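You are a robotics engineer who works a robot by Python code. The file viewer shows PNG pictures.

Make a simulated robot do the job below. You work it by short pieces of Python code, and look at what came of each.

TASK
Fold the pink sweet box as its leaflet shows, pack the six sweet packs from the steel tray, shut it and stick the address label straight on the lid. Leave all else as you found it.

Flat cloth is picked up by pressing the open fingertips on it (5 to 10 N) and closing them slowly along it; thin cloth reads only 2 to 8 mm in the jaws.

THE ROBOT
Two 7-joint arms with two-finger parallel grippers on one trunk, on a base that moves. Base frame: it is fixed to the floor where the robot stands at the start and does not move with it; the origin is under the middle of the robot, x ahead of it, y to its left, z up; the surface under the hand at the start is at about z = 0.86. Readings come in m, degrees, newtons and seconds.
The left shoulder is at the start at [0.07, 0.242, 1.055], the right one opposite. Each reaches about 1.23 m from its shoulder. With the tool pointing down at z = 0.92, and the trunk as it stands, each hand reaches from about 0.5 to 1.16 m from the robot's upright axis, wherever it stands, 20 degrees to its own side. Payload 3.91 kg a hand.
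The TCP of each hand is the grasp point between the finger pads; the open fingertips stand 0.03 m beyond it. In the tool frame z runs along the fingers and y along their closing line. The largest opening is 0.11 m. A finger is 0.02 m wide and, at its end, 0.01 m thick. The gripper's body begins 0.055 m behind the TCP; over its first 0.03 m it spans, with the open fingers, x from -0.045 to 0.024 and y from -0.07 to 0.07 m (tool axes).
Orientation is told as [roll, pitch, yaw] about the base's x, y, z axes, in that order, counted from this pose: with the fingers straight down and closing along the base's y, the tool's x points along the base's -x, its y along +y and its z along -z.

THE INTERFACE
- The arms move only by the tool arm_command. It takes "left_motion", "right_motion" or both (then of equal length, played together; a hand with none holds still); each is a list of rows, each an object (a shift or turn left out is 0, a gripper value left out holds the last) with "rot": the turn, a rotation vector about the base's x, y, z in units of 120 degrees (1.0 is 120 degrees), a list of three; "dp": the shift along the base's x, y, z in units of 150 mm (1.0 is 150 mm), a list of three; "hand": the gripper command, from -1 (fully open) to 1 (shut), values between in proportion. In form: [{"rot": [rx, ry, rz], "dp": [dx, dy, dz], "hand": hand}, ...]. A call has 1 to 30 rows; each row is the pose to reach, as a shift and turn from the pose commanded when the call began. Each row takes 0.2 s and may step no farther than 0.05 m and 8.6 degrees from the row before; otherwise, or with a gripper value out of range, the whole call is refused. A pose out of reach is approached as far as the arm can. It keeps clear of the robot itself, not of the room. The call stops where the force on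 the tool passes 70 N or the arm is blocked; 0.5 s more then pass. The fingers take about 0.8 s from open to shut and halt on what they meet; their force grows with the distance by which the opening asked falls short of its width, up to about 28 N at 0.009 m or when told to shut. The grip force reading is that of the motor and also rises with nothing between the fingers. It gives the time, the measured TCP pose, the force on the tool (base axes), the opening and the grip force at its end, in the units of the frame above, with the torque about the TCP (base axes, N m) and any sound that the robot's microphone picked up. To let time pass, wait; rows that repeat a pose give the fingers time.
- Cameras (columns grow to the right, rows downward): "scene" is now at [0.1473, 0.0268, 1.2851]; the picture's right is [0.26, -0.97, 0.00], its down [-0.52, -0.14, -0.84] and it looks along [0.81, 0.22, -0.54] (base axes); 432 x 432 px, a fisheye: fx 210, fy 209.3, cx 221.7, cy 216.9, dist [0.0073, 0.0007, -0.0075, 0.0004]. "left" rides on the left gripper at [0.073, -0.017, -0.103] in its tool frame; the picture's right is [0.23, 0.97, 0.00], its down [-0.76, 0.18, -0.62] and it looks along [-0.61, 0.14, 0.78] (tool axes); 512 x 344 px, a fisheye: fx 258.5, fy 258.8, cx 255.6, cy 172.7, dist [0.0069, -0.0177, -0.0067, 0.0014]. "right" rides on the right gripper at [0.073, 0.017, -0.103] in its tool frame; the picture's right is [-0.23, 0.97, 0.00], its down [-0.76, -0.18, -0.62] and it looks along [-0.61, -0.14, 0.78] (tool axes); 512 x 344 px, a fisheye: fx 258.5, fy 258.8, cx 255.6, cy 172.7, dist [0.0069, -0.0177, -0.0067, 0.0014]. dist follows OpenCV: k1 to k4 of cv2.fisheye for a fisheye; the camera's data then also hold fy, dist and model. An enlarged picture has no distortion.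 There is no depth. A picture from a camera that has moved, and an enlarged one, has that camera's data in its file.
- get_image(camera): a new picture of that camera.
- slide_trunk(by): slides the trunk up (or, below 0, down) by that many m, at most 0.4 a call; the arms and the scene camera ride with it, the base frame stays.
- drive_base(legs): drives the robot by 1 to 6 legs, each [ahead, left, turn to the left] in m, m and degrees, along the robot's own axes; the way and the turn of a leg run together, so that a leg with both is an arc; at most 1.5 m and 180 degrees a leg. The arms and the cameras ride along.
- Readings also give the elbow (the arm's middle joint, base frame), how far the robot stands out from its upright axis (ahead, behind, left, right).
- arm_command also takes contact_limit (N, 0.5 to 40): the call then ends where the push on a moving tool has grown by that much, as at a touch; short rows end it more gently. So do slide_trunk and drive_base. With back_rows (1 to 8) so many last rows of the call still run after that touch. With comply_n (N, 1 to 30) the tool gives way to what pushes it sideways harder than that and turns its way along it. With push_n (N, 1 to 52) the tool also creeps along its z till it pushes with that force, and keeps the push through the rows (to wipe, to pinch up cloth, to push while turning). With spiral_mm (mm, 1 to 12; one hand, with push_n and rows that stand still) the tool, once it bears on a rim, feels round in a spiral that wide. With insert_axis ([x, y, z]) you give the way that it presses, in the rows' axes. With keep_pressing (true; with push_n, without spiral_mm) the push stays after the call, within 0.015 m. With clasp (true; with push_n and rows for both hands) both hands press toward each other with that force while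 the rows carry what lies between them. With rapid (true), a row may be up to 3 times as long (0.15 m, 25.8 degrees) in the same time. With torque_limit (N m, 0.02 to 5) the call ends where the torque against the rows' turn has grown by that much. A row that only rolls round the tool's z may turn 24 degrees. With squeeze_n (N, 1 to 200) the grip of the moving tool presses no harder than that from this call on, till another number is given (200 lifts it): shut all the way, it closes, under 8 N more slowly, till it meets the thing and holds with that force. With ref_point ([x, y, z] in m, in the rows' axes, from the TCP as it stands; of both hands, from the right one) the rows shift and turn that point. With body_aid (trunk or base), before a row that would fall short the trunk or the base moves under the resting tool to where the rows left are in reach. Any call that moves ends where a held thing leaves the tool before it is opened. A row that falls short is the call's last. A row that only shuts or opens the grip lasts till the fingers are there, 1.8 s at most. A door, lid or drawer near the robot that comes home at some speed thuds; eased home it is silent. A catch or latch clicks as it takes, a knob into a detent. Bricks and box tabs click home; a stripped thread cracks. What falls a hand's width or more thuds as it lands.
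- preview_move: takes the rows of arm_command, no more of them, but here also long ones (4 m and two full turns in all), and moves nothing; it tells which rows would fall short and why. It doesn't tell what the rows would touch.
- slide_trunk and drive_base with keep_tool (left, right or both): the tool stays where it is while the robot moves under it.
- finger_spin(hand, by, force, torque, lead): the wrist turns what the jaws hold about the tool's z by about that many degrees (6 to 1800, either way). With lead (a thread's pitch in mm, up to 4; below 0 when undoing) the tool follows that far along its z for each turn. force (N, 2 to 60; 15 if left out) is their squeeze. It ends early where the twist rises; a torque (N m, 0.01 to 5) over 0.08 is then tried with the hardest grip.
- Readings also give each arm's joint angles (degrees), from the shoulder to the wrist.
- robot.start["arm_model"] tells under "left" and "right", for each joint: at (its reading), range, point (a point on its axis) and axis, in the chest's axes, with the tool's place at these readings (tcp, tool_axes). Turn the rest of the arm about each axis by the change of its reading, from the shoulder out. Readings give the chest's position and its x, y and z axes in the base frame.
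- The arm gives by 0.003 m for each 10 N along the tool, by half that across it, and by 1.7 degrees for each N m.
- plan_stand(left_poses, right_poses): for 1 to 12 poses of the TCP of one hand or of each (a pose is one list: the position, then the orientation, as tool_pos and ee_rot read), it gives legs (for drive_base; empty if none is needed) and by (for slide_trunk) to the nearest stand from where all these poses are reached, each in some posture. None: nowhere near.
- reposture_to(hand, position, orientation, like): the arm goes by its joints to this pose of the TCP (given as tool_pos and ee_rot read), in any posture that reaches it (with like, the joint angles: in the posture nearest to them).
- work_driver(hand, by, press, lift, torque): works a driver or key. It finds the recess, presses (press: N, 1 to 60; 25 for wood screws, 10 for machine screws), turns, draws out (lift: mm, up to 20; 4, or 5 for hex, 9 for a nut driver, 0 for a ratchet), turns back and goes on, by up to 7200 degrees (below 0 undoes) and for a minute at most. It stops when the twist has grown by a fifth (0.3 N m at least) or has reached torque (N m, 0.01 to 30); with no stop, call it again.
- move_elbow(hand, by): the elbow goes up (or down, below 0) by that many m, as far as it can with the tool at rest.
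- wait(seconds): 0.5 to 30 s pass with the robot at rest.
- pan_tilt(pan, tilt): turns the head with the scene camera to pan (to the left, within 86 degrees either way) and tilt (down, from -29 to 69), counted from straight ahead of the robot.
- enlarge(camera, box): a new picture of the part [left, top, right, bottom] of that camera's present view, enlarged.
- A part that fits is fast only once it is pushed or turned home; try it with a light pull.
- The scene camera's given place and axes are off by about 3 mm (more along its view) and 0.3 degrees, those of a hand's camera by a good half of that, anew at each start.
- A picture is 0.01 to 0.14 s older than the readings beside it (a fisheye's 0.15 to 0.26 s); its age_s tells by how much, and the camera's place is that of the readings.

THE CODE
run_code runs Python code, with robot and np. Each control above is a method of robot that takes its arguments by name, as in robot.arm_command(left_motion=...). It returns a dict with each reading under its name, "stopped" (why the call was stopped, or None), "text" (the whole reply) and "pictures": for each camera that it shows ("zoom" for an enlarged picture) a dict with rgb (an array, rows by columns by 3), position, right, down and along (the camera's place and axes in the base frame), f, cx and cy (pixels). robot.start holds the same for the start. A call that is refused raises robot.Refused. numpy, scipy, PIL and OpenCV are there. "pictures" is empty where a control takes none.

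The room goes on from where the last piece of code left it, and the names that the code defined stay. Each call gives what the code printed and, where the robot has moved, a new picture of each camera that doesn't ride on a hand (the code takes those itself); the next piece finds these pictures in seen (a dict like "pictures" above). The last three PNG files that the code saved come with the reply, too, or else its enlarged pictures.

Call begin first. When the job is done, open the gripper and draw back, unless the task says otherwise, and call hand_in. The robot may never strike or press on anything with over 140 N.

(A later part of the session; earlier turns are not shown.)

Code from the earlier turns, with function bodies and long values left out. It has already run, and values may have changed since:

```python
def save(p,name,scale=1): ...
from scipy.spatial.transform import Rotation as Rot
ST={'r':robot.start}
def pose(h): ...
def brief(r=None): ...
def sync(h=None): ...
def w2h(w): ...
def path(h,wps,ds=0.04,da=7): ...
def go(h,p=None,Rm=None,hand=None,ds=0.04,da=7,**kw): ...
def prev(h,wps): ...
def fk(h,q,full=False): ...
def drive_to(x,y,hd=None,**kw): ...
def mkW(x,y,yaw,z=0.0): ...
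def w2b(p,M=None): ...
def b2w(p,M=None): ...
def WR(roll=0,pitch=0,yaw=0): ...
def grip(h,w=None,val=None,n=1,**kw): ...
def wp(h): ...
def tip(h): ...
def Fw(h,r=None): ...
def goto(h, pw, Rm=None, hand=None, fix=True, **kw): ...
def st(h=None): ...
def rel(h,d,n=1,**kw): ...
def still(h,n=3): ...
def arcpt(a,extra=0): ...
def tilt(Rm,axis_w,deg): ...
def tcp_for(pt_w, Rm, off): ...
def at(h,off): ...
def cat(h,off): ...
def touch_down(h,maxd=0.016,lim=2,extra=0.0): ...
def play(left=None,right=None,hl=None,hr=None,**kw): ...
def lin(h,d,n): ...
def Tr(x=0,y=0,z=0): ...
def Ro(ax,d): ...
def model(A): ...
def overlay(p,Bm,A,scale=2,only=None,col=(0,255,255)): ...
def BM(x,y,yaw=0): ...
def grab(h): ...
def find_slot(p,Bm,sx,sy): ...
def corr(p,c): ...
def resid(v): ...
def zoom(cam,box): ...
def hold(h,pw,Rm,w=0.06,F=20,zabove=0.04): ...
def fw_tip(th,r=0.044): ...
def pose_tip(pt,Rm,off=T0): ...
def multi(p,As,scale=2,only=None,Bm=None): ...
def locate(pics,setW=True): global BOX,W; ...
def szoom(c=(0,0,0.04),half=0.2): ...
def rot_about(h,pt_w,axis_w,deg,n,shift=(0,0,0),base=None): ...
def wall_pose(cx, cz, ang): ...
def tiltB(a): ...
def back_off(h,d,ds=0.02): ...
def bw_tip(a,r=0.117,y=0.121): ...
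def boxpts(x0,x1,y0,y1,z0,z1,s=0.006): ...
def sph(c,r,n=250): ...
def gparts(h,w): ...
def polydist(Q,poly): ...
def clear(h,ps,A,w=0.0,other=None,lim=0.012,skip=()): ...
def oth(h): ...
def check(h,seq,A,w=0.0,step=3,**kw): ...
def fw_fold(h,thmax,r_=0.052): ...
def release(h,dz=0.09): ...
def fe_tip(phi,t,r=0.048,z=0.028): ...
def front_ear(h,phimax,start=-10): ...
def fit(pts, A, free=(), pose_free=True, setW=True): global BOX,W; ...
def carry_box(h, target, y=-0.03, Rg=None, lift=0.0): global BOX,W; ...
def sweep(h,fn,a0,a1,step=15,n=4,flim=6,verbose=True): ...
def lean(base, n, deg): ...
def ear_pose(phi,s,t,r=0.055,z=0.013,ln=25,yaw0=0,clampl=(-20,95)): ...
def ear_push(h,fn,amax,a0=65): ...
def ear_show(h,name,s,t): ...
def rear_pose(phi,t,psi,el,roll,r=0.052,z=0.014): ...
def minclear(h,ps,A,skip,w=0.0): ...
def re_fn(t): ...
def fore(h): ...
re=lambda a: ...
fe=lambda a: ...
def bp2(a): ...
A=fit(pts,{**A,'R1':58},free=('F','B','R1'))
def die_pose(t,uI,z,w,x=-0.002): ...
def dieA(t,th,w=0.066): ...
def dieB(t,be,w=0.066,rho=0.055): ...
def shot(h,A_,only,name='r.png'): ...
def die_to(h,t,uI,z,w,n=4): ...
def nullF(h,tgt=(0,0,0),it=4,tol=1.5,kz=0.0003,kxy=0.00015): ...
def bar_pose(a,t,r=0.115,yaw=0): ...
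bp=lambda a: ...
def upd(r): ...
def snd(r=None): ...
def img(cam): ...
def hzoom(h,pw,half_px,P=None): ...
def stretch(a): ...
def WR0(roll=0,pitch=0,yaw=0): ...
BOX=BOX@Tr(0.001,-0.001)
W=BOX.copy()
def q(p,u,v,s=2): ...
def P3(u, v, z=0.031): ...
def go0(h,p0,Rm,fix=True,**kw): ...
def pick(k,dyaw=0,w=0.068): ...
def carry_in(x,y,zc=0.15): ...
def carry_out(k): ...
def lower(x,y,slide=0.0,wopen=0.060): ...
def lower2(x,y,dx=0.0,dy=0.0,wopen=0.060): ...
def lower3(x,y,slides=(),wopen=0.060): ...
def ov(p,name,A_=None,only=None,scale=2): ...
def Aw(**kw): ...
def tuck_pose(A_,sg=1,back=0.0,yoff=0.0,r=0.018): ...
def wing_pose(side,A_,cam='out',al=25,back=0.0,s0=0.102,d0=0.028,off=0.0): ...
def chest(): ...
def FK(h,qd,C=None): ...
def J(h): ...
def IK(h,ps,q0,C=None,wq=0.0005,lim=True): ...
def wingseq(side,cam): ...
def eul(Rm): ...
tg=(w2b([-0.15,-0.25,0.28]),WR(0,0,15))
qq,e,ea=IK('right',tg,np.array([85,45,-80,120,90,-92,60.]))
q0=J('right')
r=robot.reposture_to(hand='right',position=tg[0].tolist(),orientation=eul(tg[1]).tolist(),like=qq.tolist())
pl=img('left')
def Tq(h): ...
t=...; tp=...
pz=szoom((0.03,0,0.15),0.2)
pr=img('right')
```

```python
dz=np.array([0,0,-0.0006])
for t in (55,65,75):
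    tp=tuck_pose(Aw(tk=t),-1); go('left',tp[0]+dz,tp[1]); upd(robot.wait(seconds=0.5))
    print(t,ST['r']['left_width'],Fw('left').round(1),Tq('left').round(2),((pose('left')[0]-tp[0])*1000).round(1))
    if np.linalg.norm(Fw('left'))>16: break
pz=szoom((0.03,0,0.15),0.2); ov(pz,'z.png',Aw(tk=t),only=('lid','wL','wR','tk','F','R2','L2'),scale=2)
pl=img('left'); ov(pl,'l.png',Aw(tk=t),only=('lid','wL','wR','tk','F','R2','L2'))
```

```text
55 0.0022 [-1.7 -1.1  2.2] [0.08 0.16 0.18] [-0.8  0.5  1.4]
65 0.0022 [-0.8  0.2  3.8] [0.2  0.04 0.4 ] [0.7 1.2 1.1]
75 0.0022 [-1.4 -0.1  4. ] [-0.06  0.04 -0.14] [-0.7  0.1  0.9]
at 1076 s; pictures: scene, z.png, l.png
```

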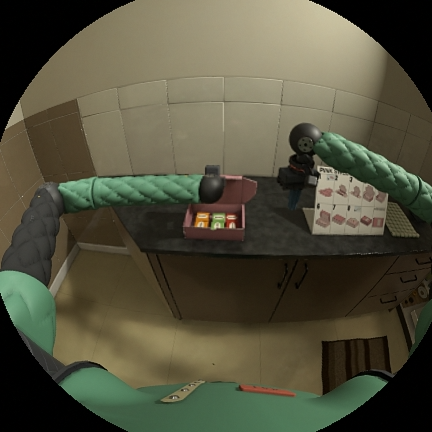

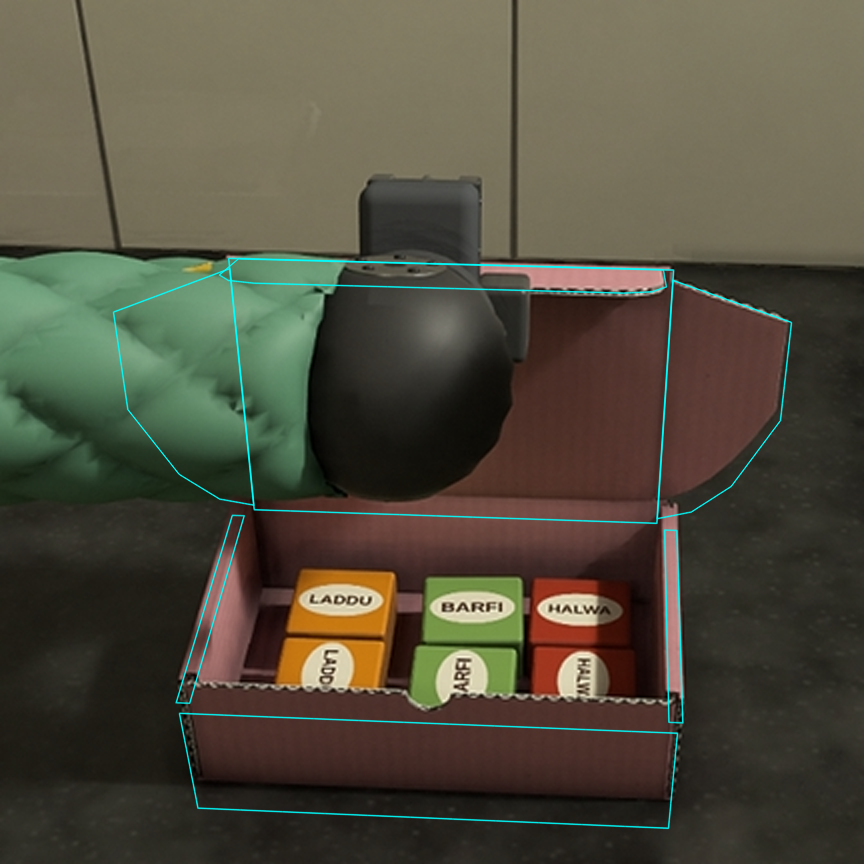

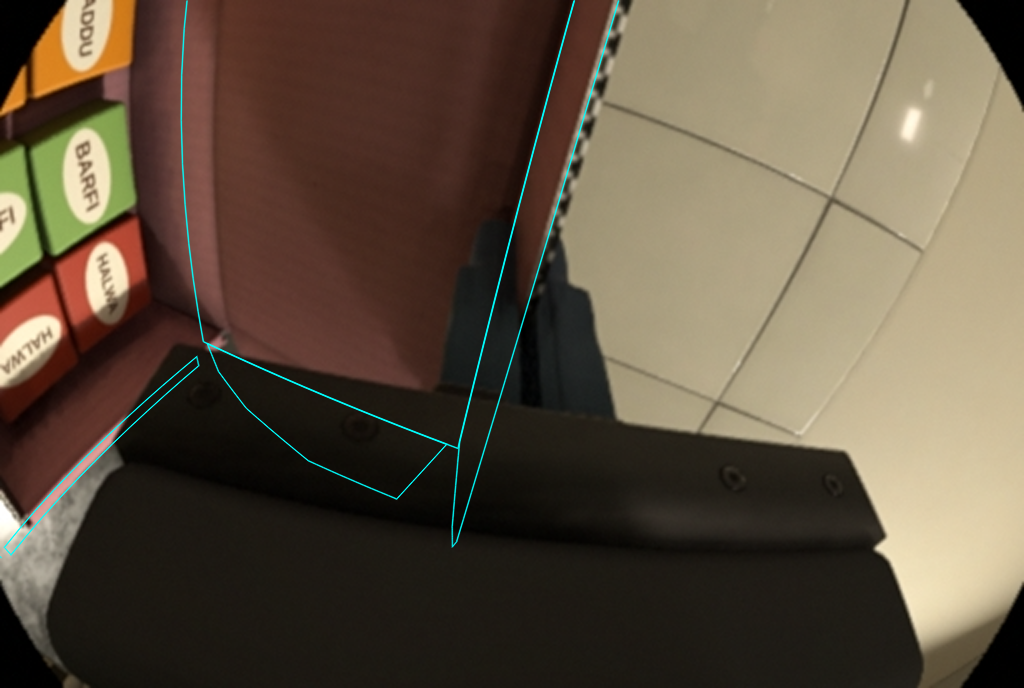

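```python
for t in (85,95,105):
    tp=tuck_pose(Aw(tk=t),-1); go('left',tp[0]+dz,tp[1]); upd(robot.wait(seconds=0.5))
    print(t,ST['r']['left_width'],Fw('left').round(1),Tq('left').round(2),((pose('left')[0]-tp[0])*1000).round(1))
    if np.linalg.norm(Fw('left'))>16: break
pz=szoom((0.03,0,0.15),0.2); ov(pz,'z.png',Aw(tk=t),only=('lid','wL','wR','tk','F','R2','L2'),scale=2)
pl=img('left'); ov(pl,'l.png',Aw(tk=t),only=('lid','wL','wR','tk','F','R2','L2'))
pr=img('right'); ov(pr,'r.png',Aw(tk=t),only=('lid','wL','wR','tk','F','R2','L2'))
```

```text
85 0.0022 [-1.6 -0.5  4.3] [-0.04 -0.   -0.4 ] [-1.2  0.7  0.9]
95 0.0022 [0.1 2.2 5.8] [-0.   -0.09 -0.37] [-0.8  1.1  1.2]
105 0.0022 [-0.2 -0.4  4.2] [-0.05  0.03  0.17] [-0.6  0.9  1.5]
at 1080 s; pictures: scene, z.png, l.png, r.png
```

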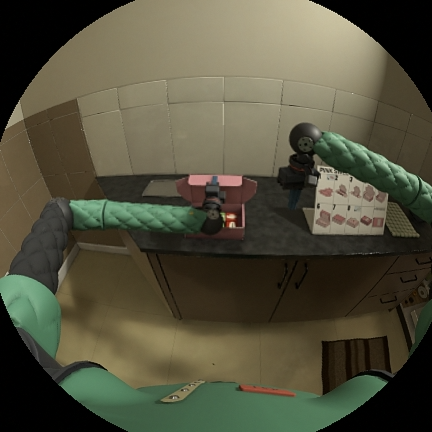

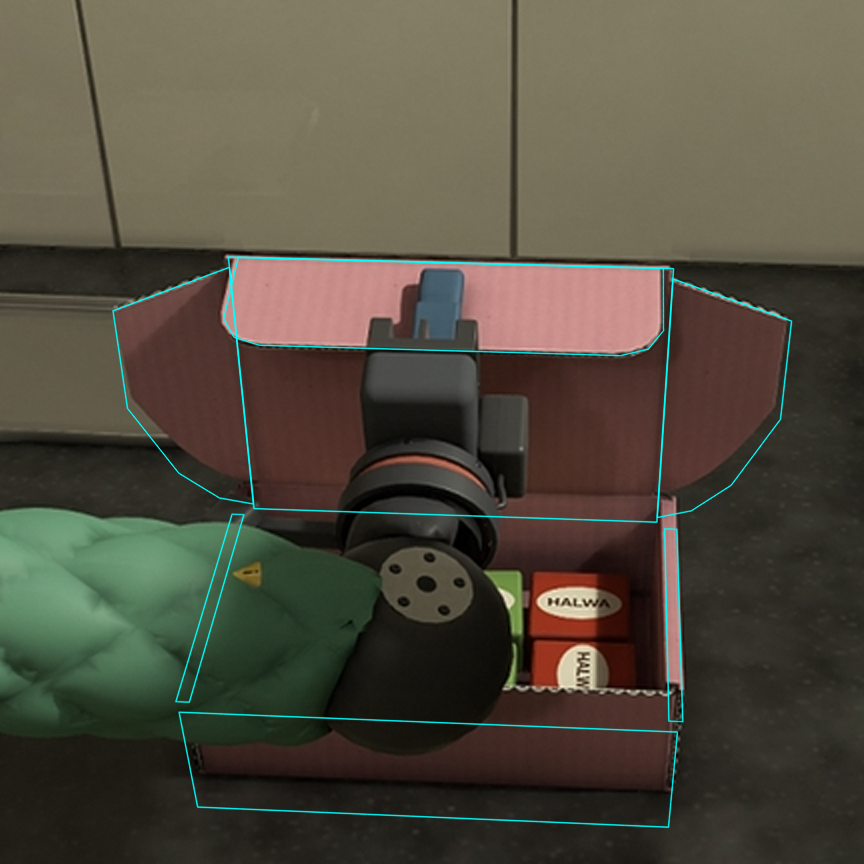

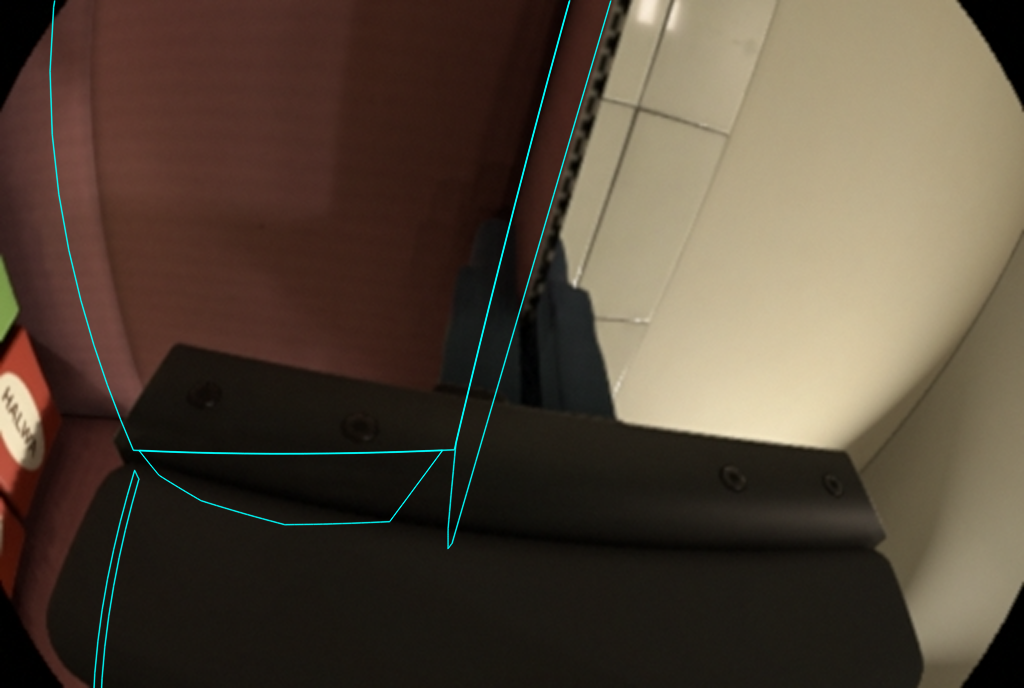

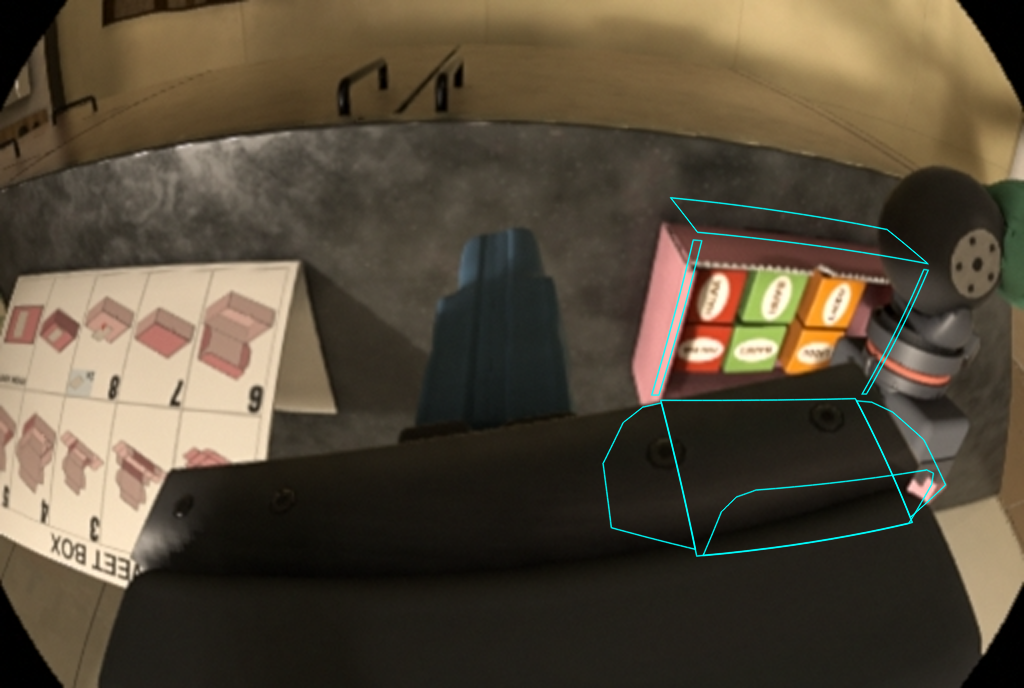

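```python
ex_=BOX[:3,0]
for t,dx in ((90,0.006),(75,0.014),(62,0.020)):
    tp=tuck_pose(Aw(tk=t),-1); go('left',tp[0]+ex_*dx,tp[1]); upd(robot.wait(seconds=0.5))
    print(t,Fw('left').round(1),Tq('left').round(2))
grip('left',w=0.03,n=3)
tp=tuck_pose(Aw(tk=62),-1,back=0.085); go('left',tp[0]+ex_*0.02,tp[1])
go('left',w2b([-0.06,0.22,0.33]),WR(0,0,-30))
upd(robot.wait(seconds=0.5)); brief()
BOX[:3,3]+=ex_*0.026
print(W is BOX)
A['tk']=58; A['lid']=0
pz=szoom((0.03,0,0.13),0.2); ov(pz,'z.png',only=('lid','wL','wR','tk','F','R2','L2'),scale=3)
pl=img('left'); ov(pl,'l.png',only=('lid','wL','wR','tk','F','R2','L2'))
```

```text
90 [ 0.1 -1.1  6.9] [ 0.   -0.23  0.19]
75 [ 0.2 -0.5  4.7] [ 0.01 -0.11 -0.19]
62 [-0.2 -0.1  5.6] [ 0.2  -0.26  0.42]
L pos [0.43   1.1534 1.1909] rot [  0.    0.4 -22.4] F [0.3 0.8 0.3] w 0.0301 g 0.1 J [  85   54  -70  108   92 -106   24] elb [0.06 1.47 1.25]
R pos [0.4028 0.6753 1.1411] rot [-0.1 -0.1 22.5] F [-1.4  1.1 -0.4] w 0.0003 g 19.9 J [  86   50  -77  122   92 -100   57] elb [0.26 0.19 1.25]
base [-0.2614, 0.7607, 7.5] chest [-0.253  0.766  1.267] stopped None clock 1091.1
False
at 1091 s; pictures: scene, z.png, l.png
```

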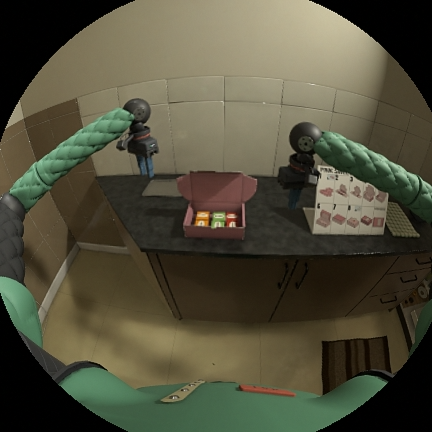

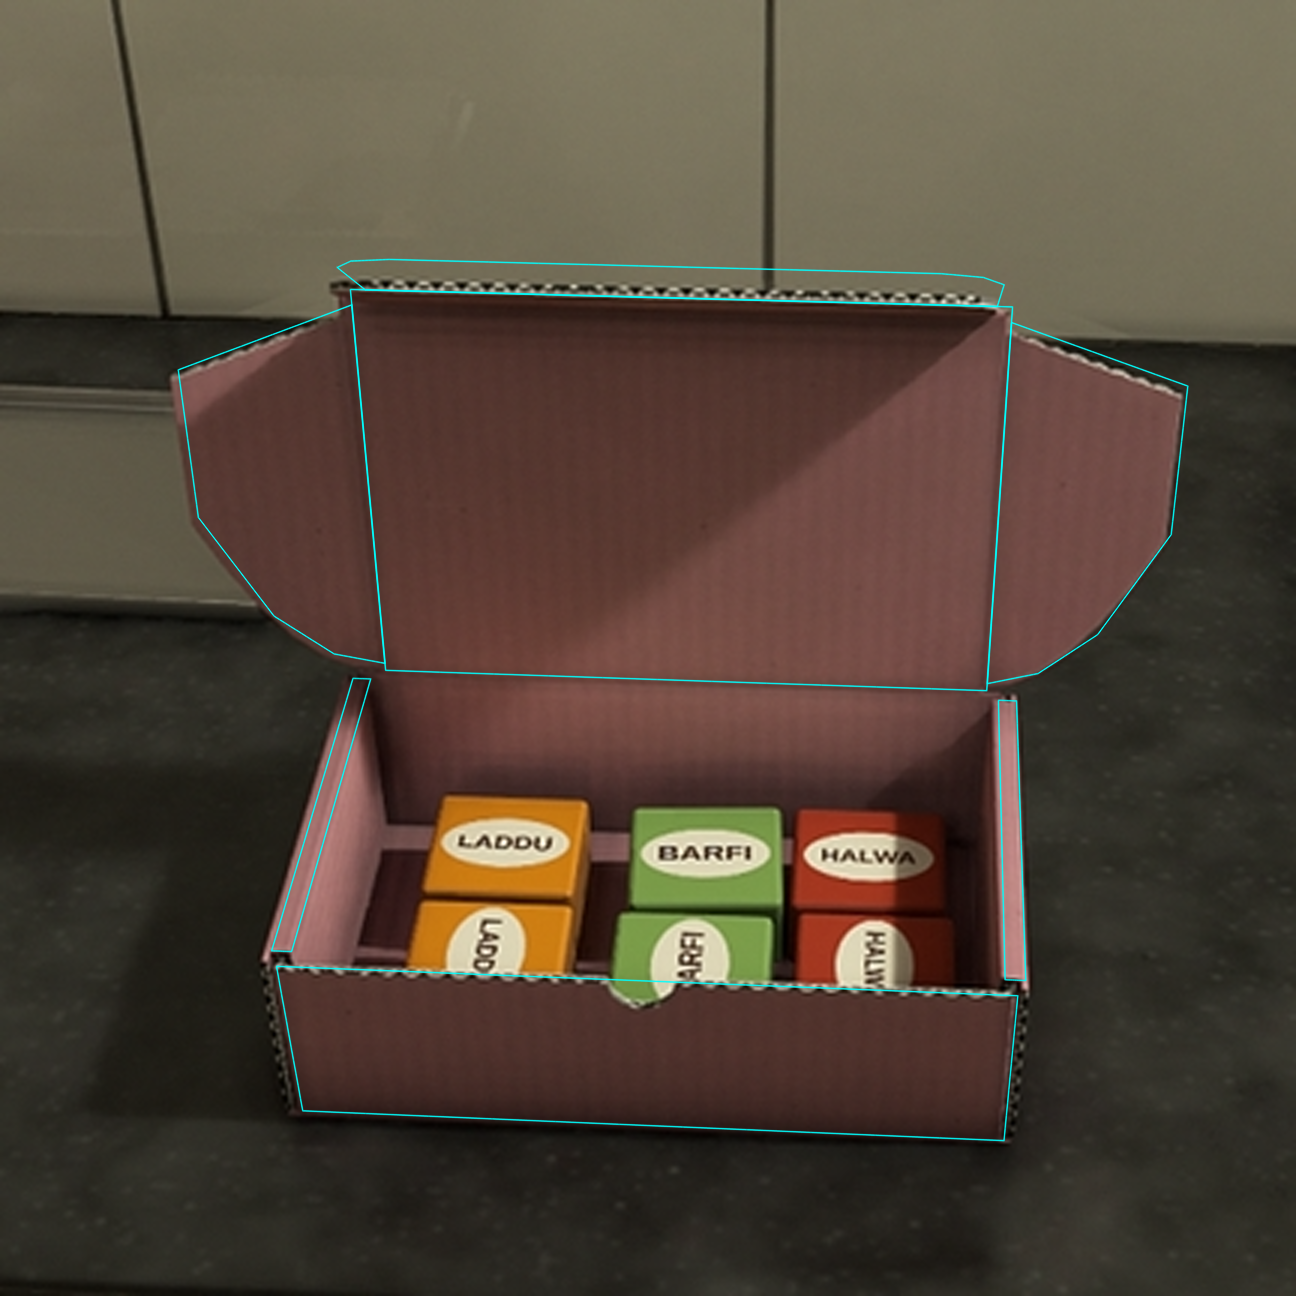

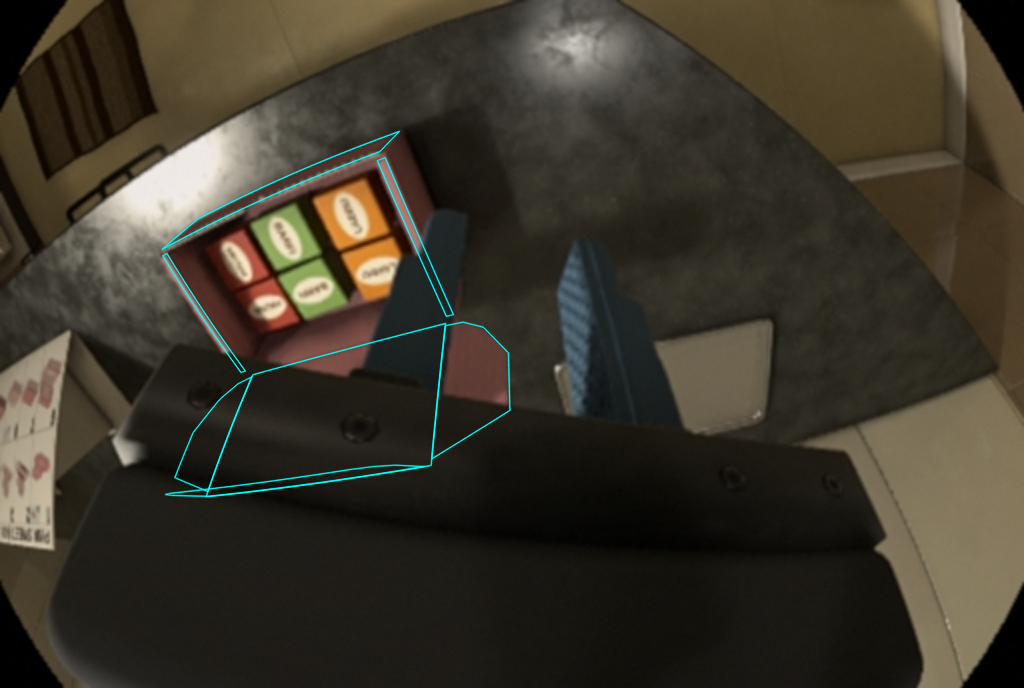

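```python
W[:]=BOX
A['tk']=68; A['lid']=1.0
WP=dict(al=38,s0=0.103,d0=0.034)
pL=wing_pose('L',A,'out',back=0.075,**WP); pR=wing_pose('R',A,'out',back=0.075,**WP)
print(b2w(pL[0]),b2w(pR[0]))
sL=path('left',[(w2b([0.03,0.26,0.30]),WR(-15,0,-60)),pL]); sR=path('right',[(w2b([-0.05,-0.26,0.30]),WR(15,0,55)),pR])
print(len(sL),len(sR))
check('left',sL,A,w=0.03); check('right',sR,A,w=0.03)
print(prev('left',[(w2b([0.03,0.26,0.30]),WR(-15,0,-60)),pL]),prev('right',[(w2b([-0.05,-0.26,0.30]),WR(15,0,55)),pR]))
print(eul(BOX[:3,:3].T@pL[1]),eul(BOX[:3,:3].T@pR[1]))
```

```text
[0.07793751 0.20744378 0.25631871] [ 0.0932529  -0.20864445  0.25538198]
11 14
every row is in reach every row is in reach
[ -4.35216599 -37.37507407 -78.38982603] [  4.43819857 -37.91655288  87.26927015]
at 1091 s; pictures: scene
```

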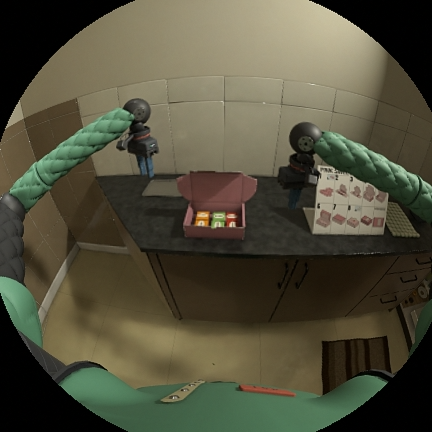

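```python
go('left',w2b([0.03,0.26,0.30]),WR(0,-15,-60)); goto('left',b2w(pL[0]),pL[1])
go('right',w2b([-0.03,-0.25,0.30]),WR(0,-15,60),hand=w2h(0.03)); goto('right',b2w(pR[0]),pR[1])
upd(robot.wait(seconds=0.5)); brief(); print(fore('right'))
ONLY=('lid','wL','wR','tk','F','R2','L2','B')
pz=szoom((0.03,0,0.13),0.2); ov(pz,'z.png',only=ONLY,scale=2)
pl=img('left'); ov(pl,'l.png',only=ONLY,scale=3)
pr=img('right'); ov(pr,'r.png',only=ONLY,scale=3)
```

```text
L pos [0.5966 1.1618 1.117 ] rot [ -4.4 -37.3 -70.9] F [-0.6 -0.1 -0.6] w 0.0301 g 0.0 J [ 74  48 -64  83 107 -80 -48] elb [0.09 1.44 1.18]
R pos [0.6626 0.7494 1.1158] rot [  4.1 -38.   95.1] F [ 0.1 -0.1  0.5] w 0.0299 g 0.2 J [ 76  37 -66  81 106 -80 -48] elb [0.32 0.3  1.17]
base [-0.2614, 0.7607, 7.6] chest [-0.249  0.766  1.267] stopped None clock 1100.8
0.101
at 1101 s; pictures: scene, z.png, l.png, r.png
```

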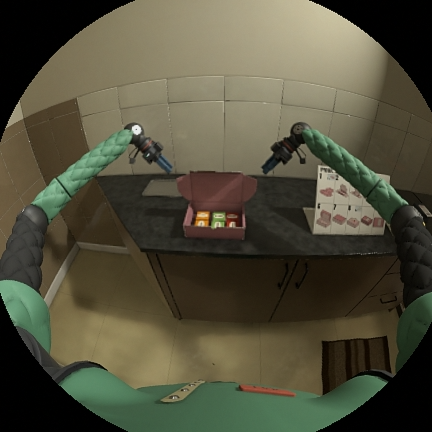

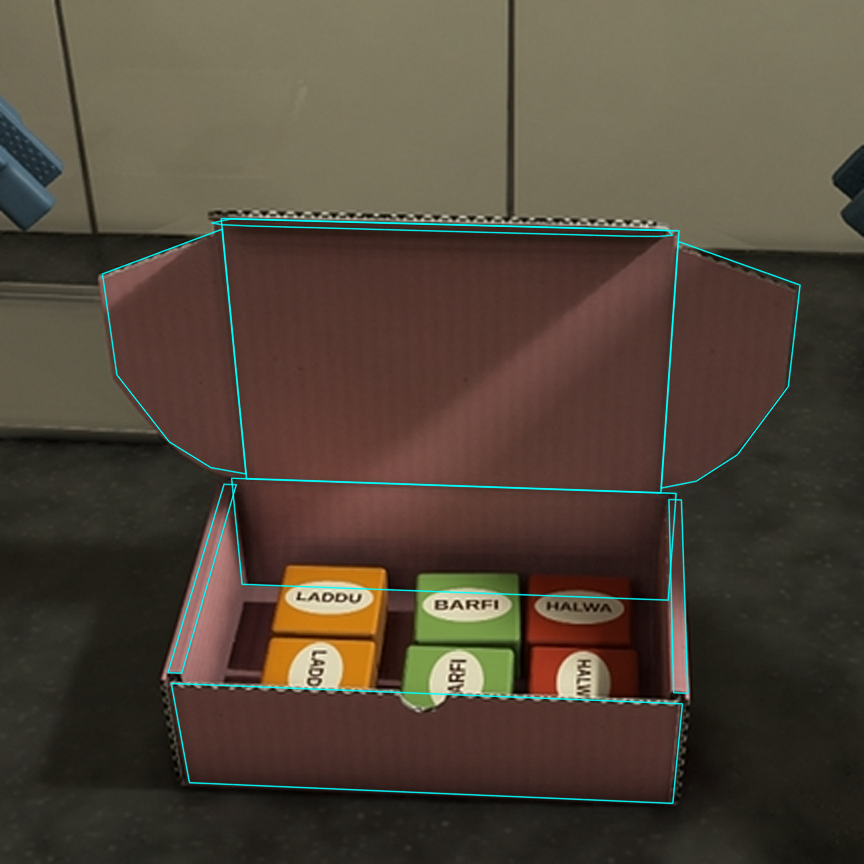

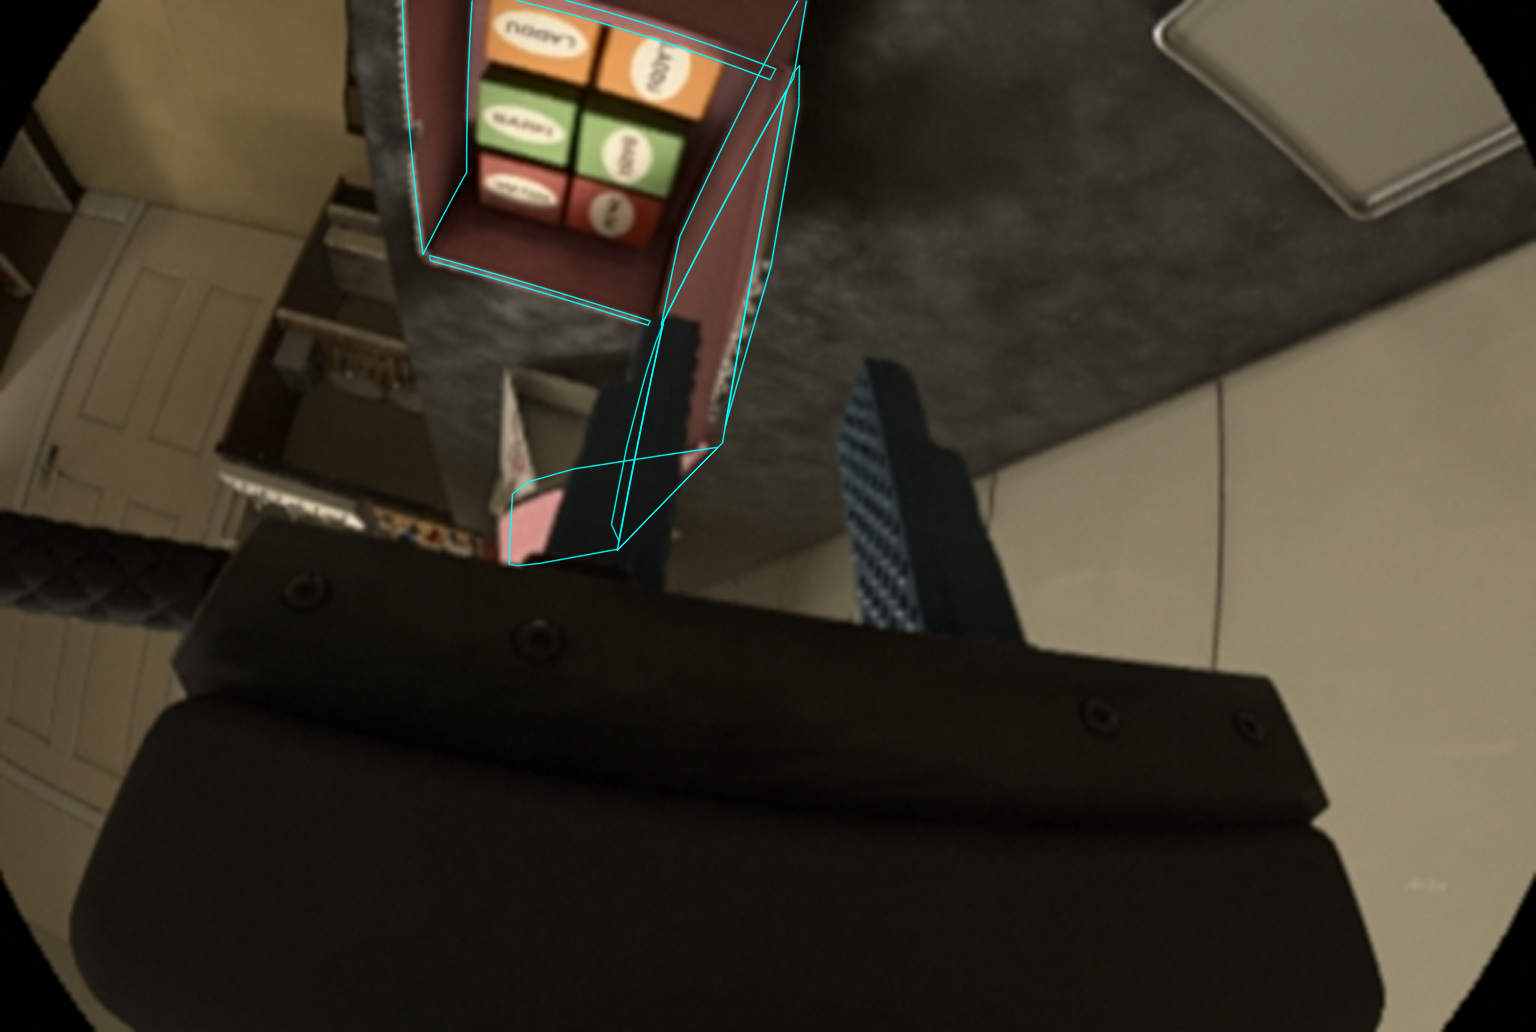

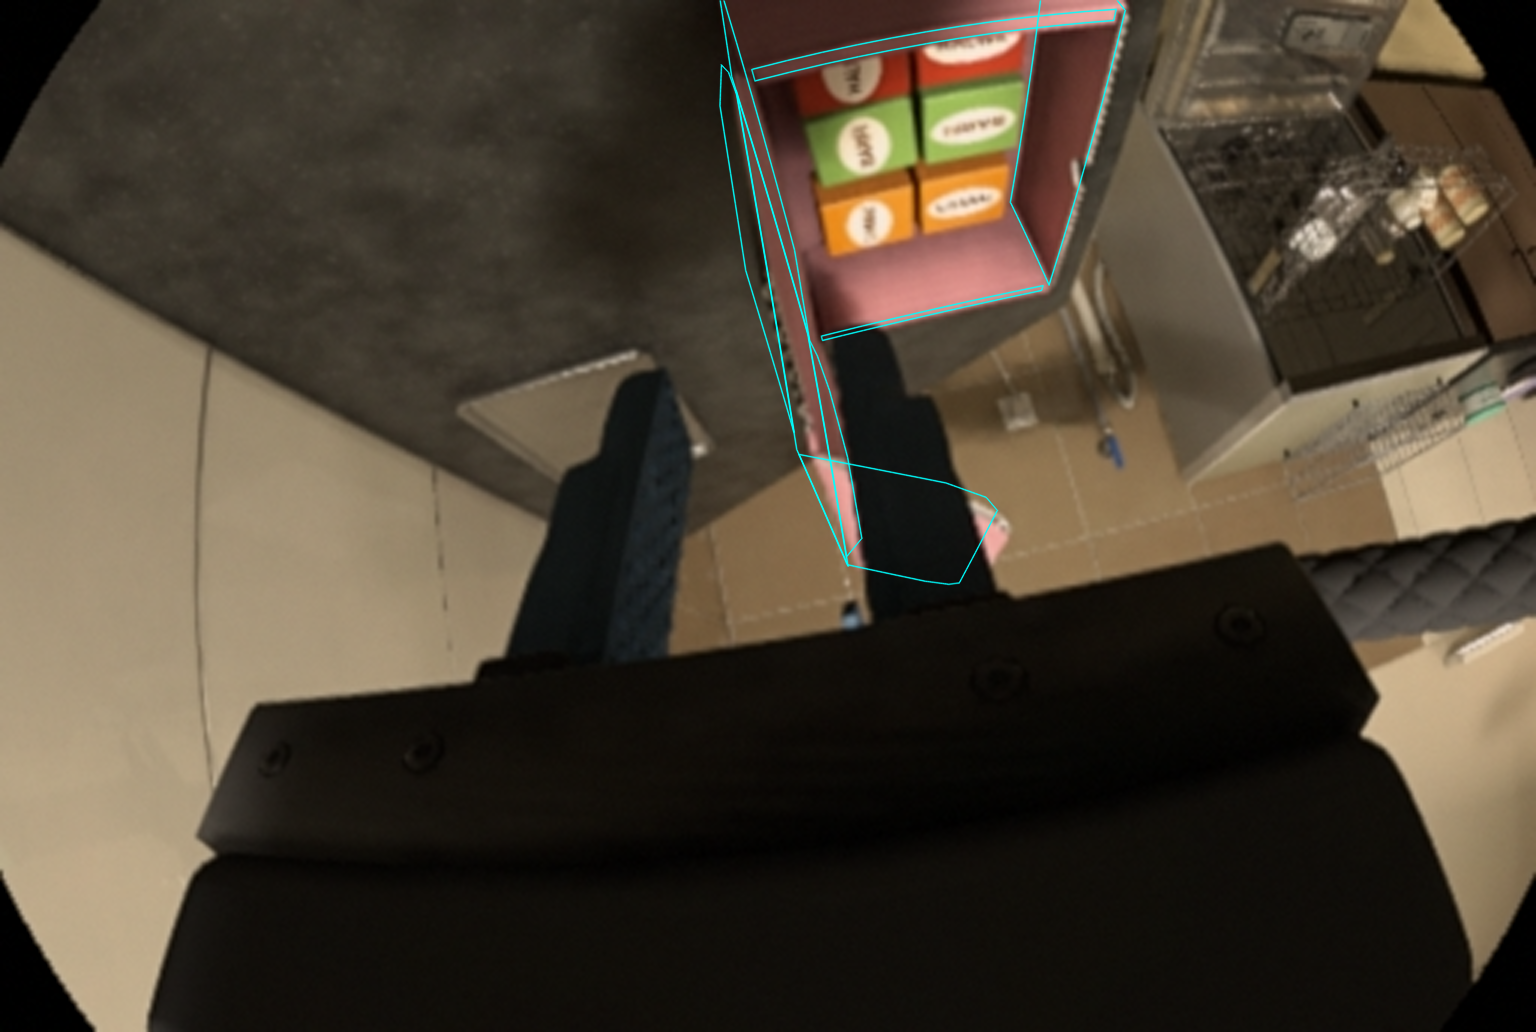

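```python
zl=zoom('left',[110,0,300,190]); zr=zoom('right',[210,0,400,190])
save(zl,'l.png',3); save(zr,'r.png',3)
pz=szoom((0.03,0,0.12),0.19); save(pz,'z.png',3)
print(zl['rgb'].shape,pz['rgb'].shape)
```

```text
(512, 512, 3) (432, 432, 3)
at 1101 s; pictures: l.png, r.png, z.png
```

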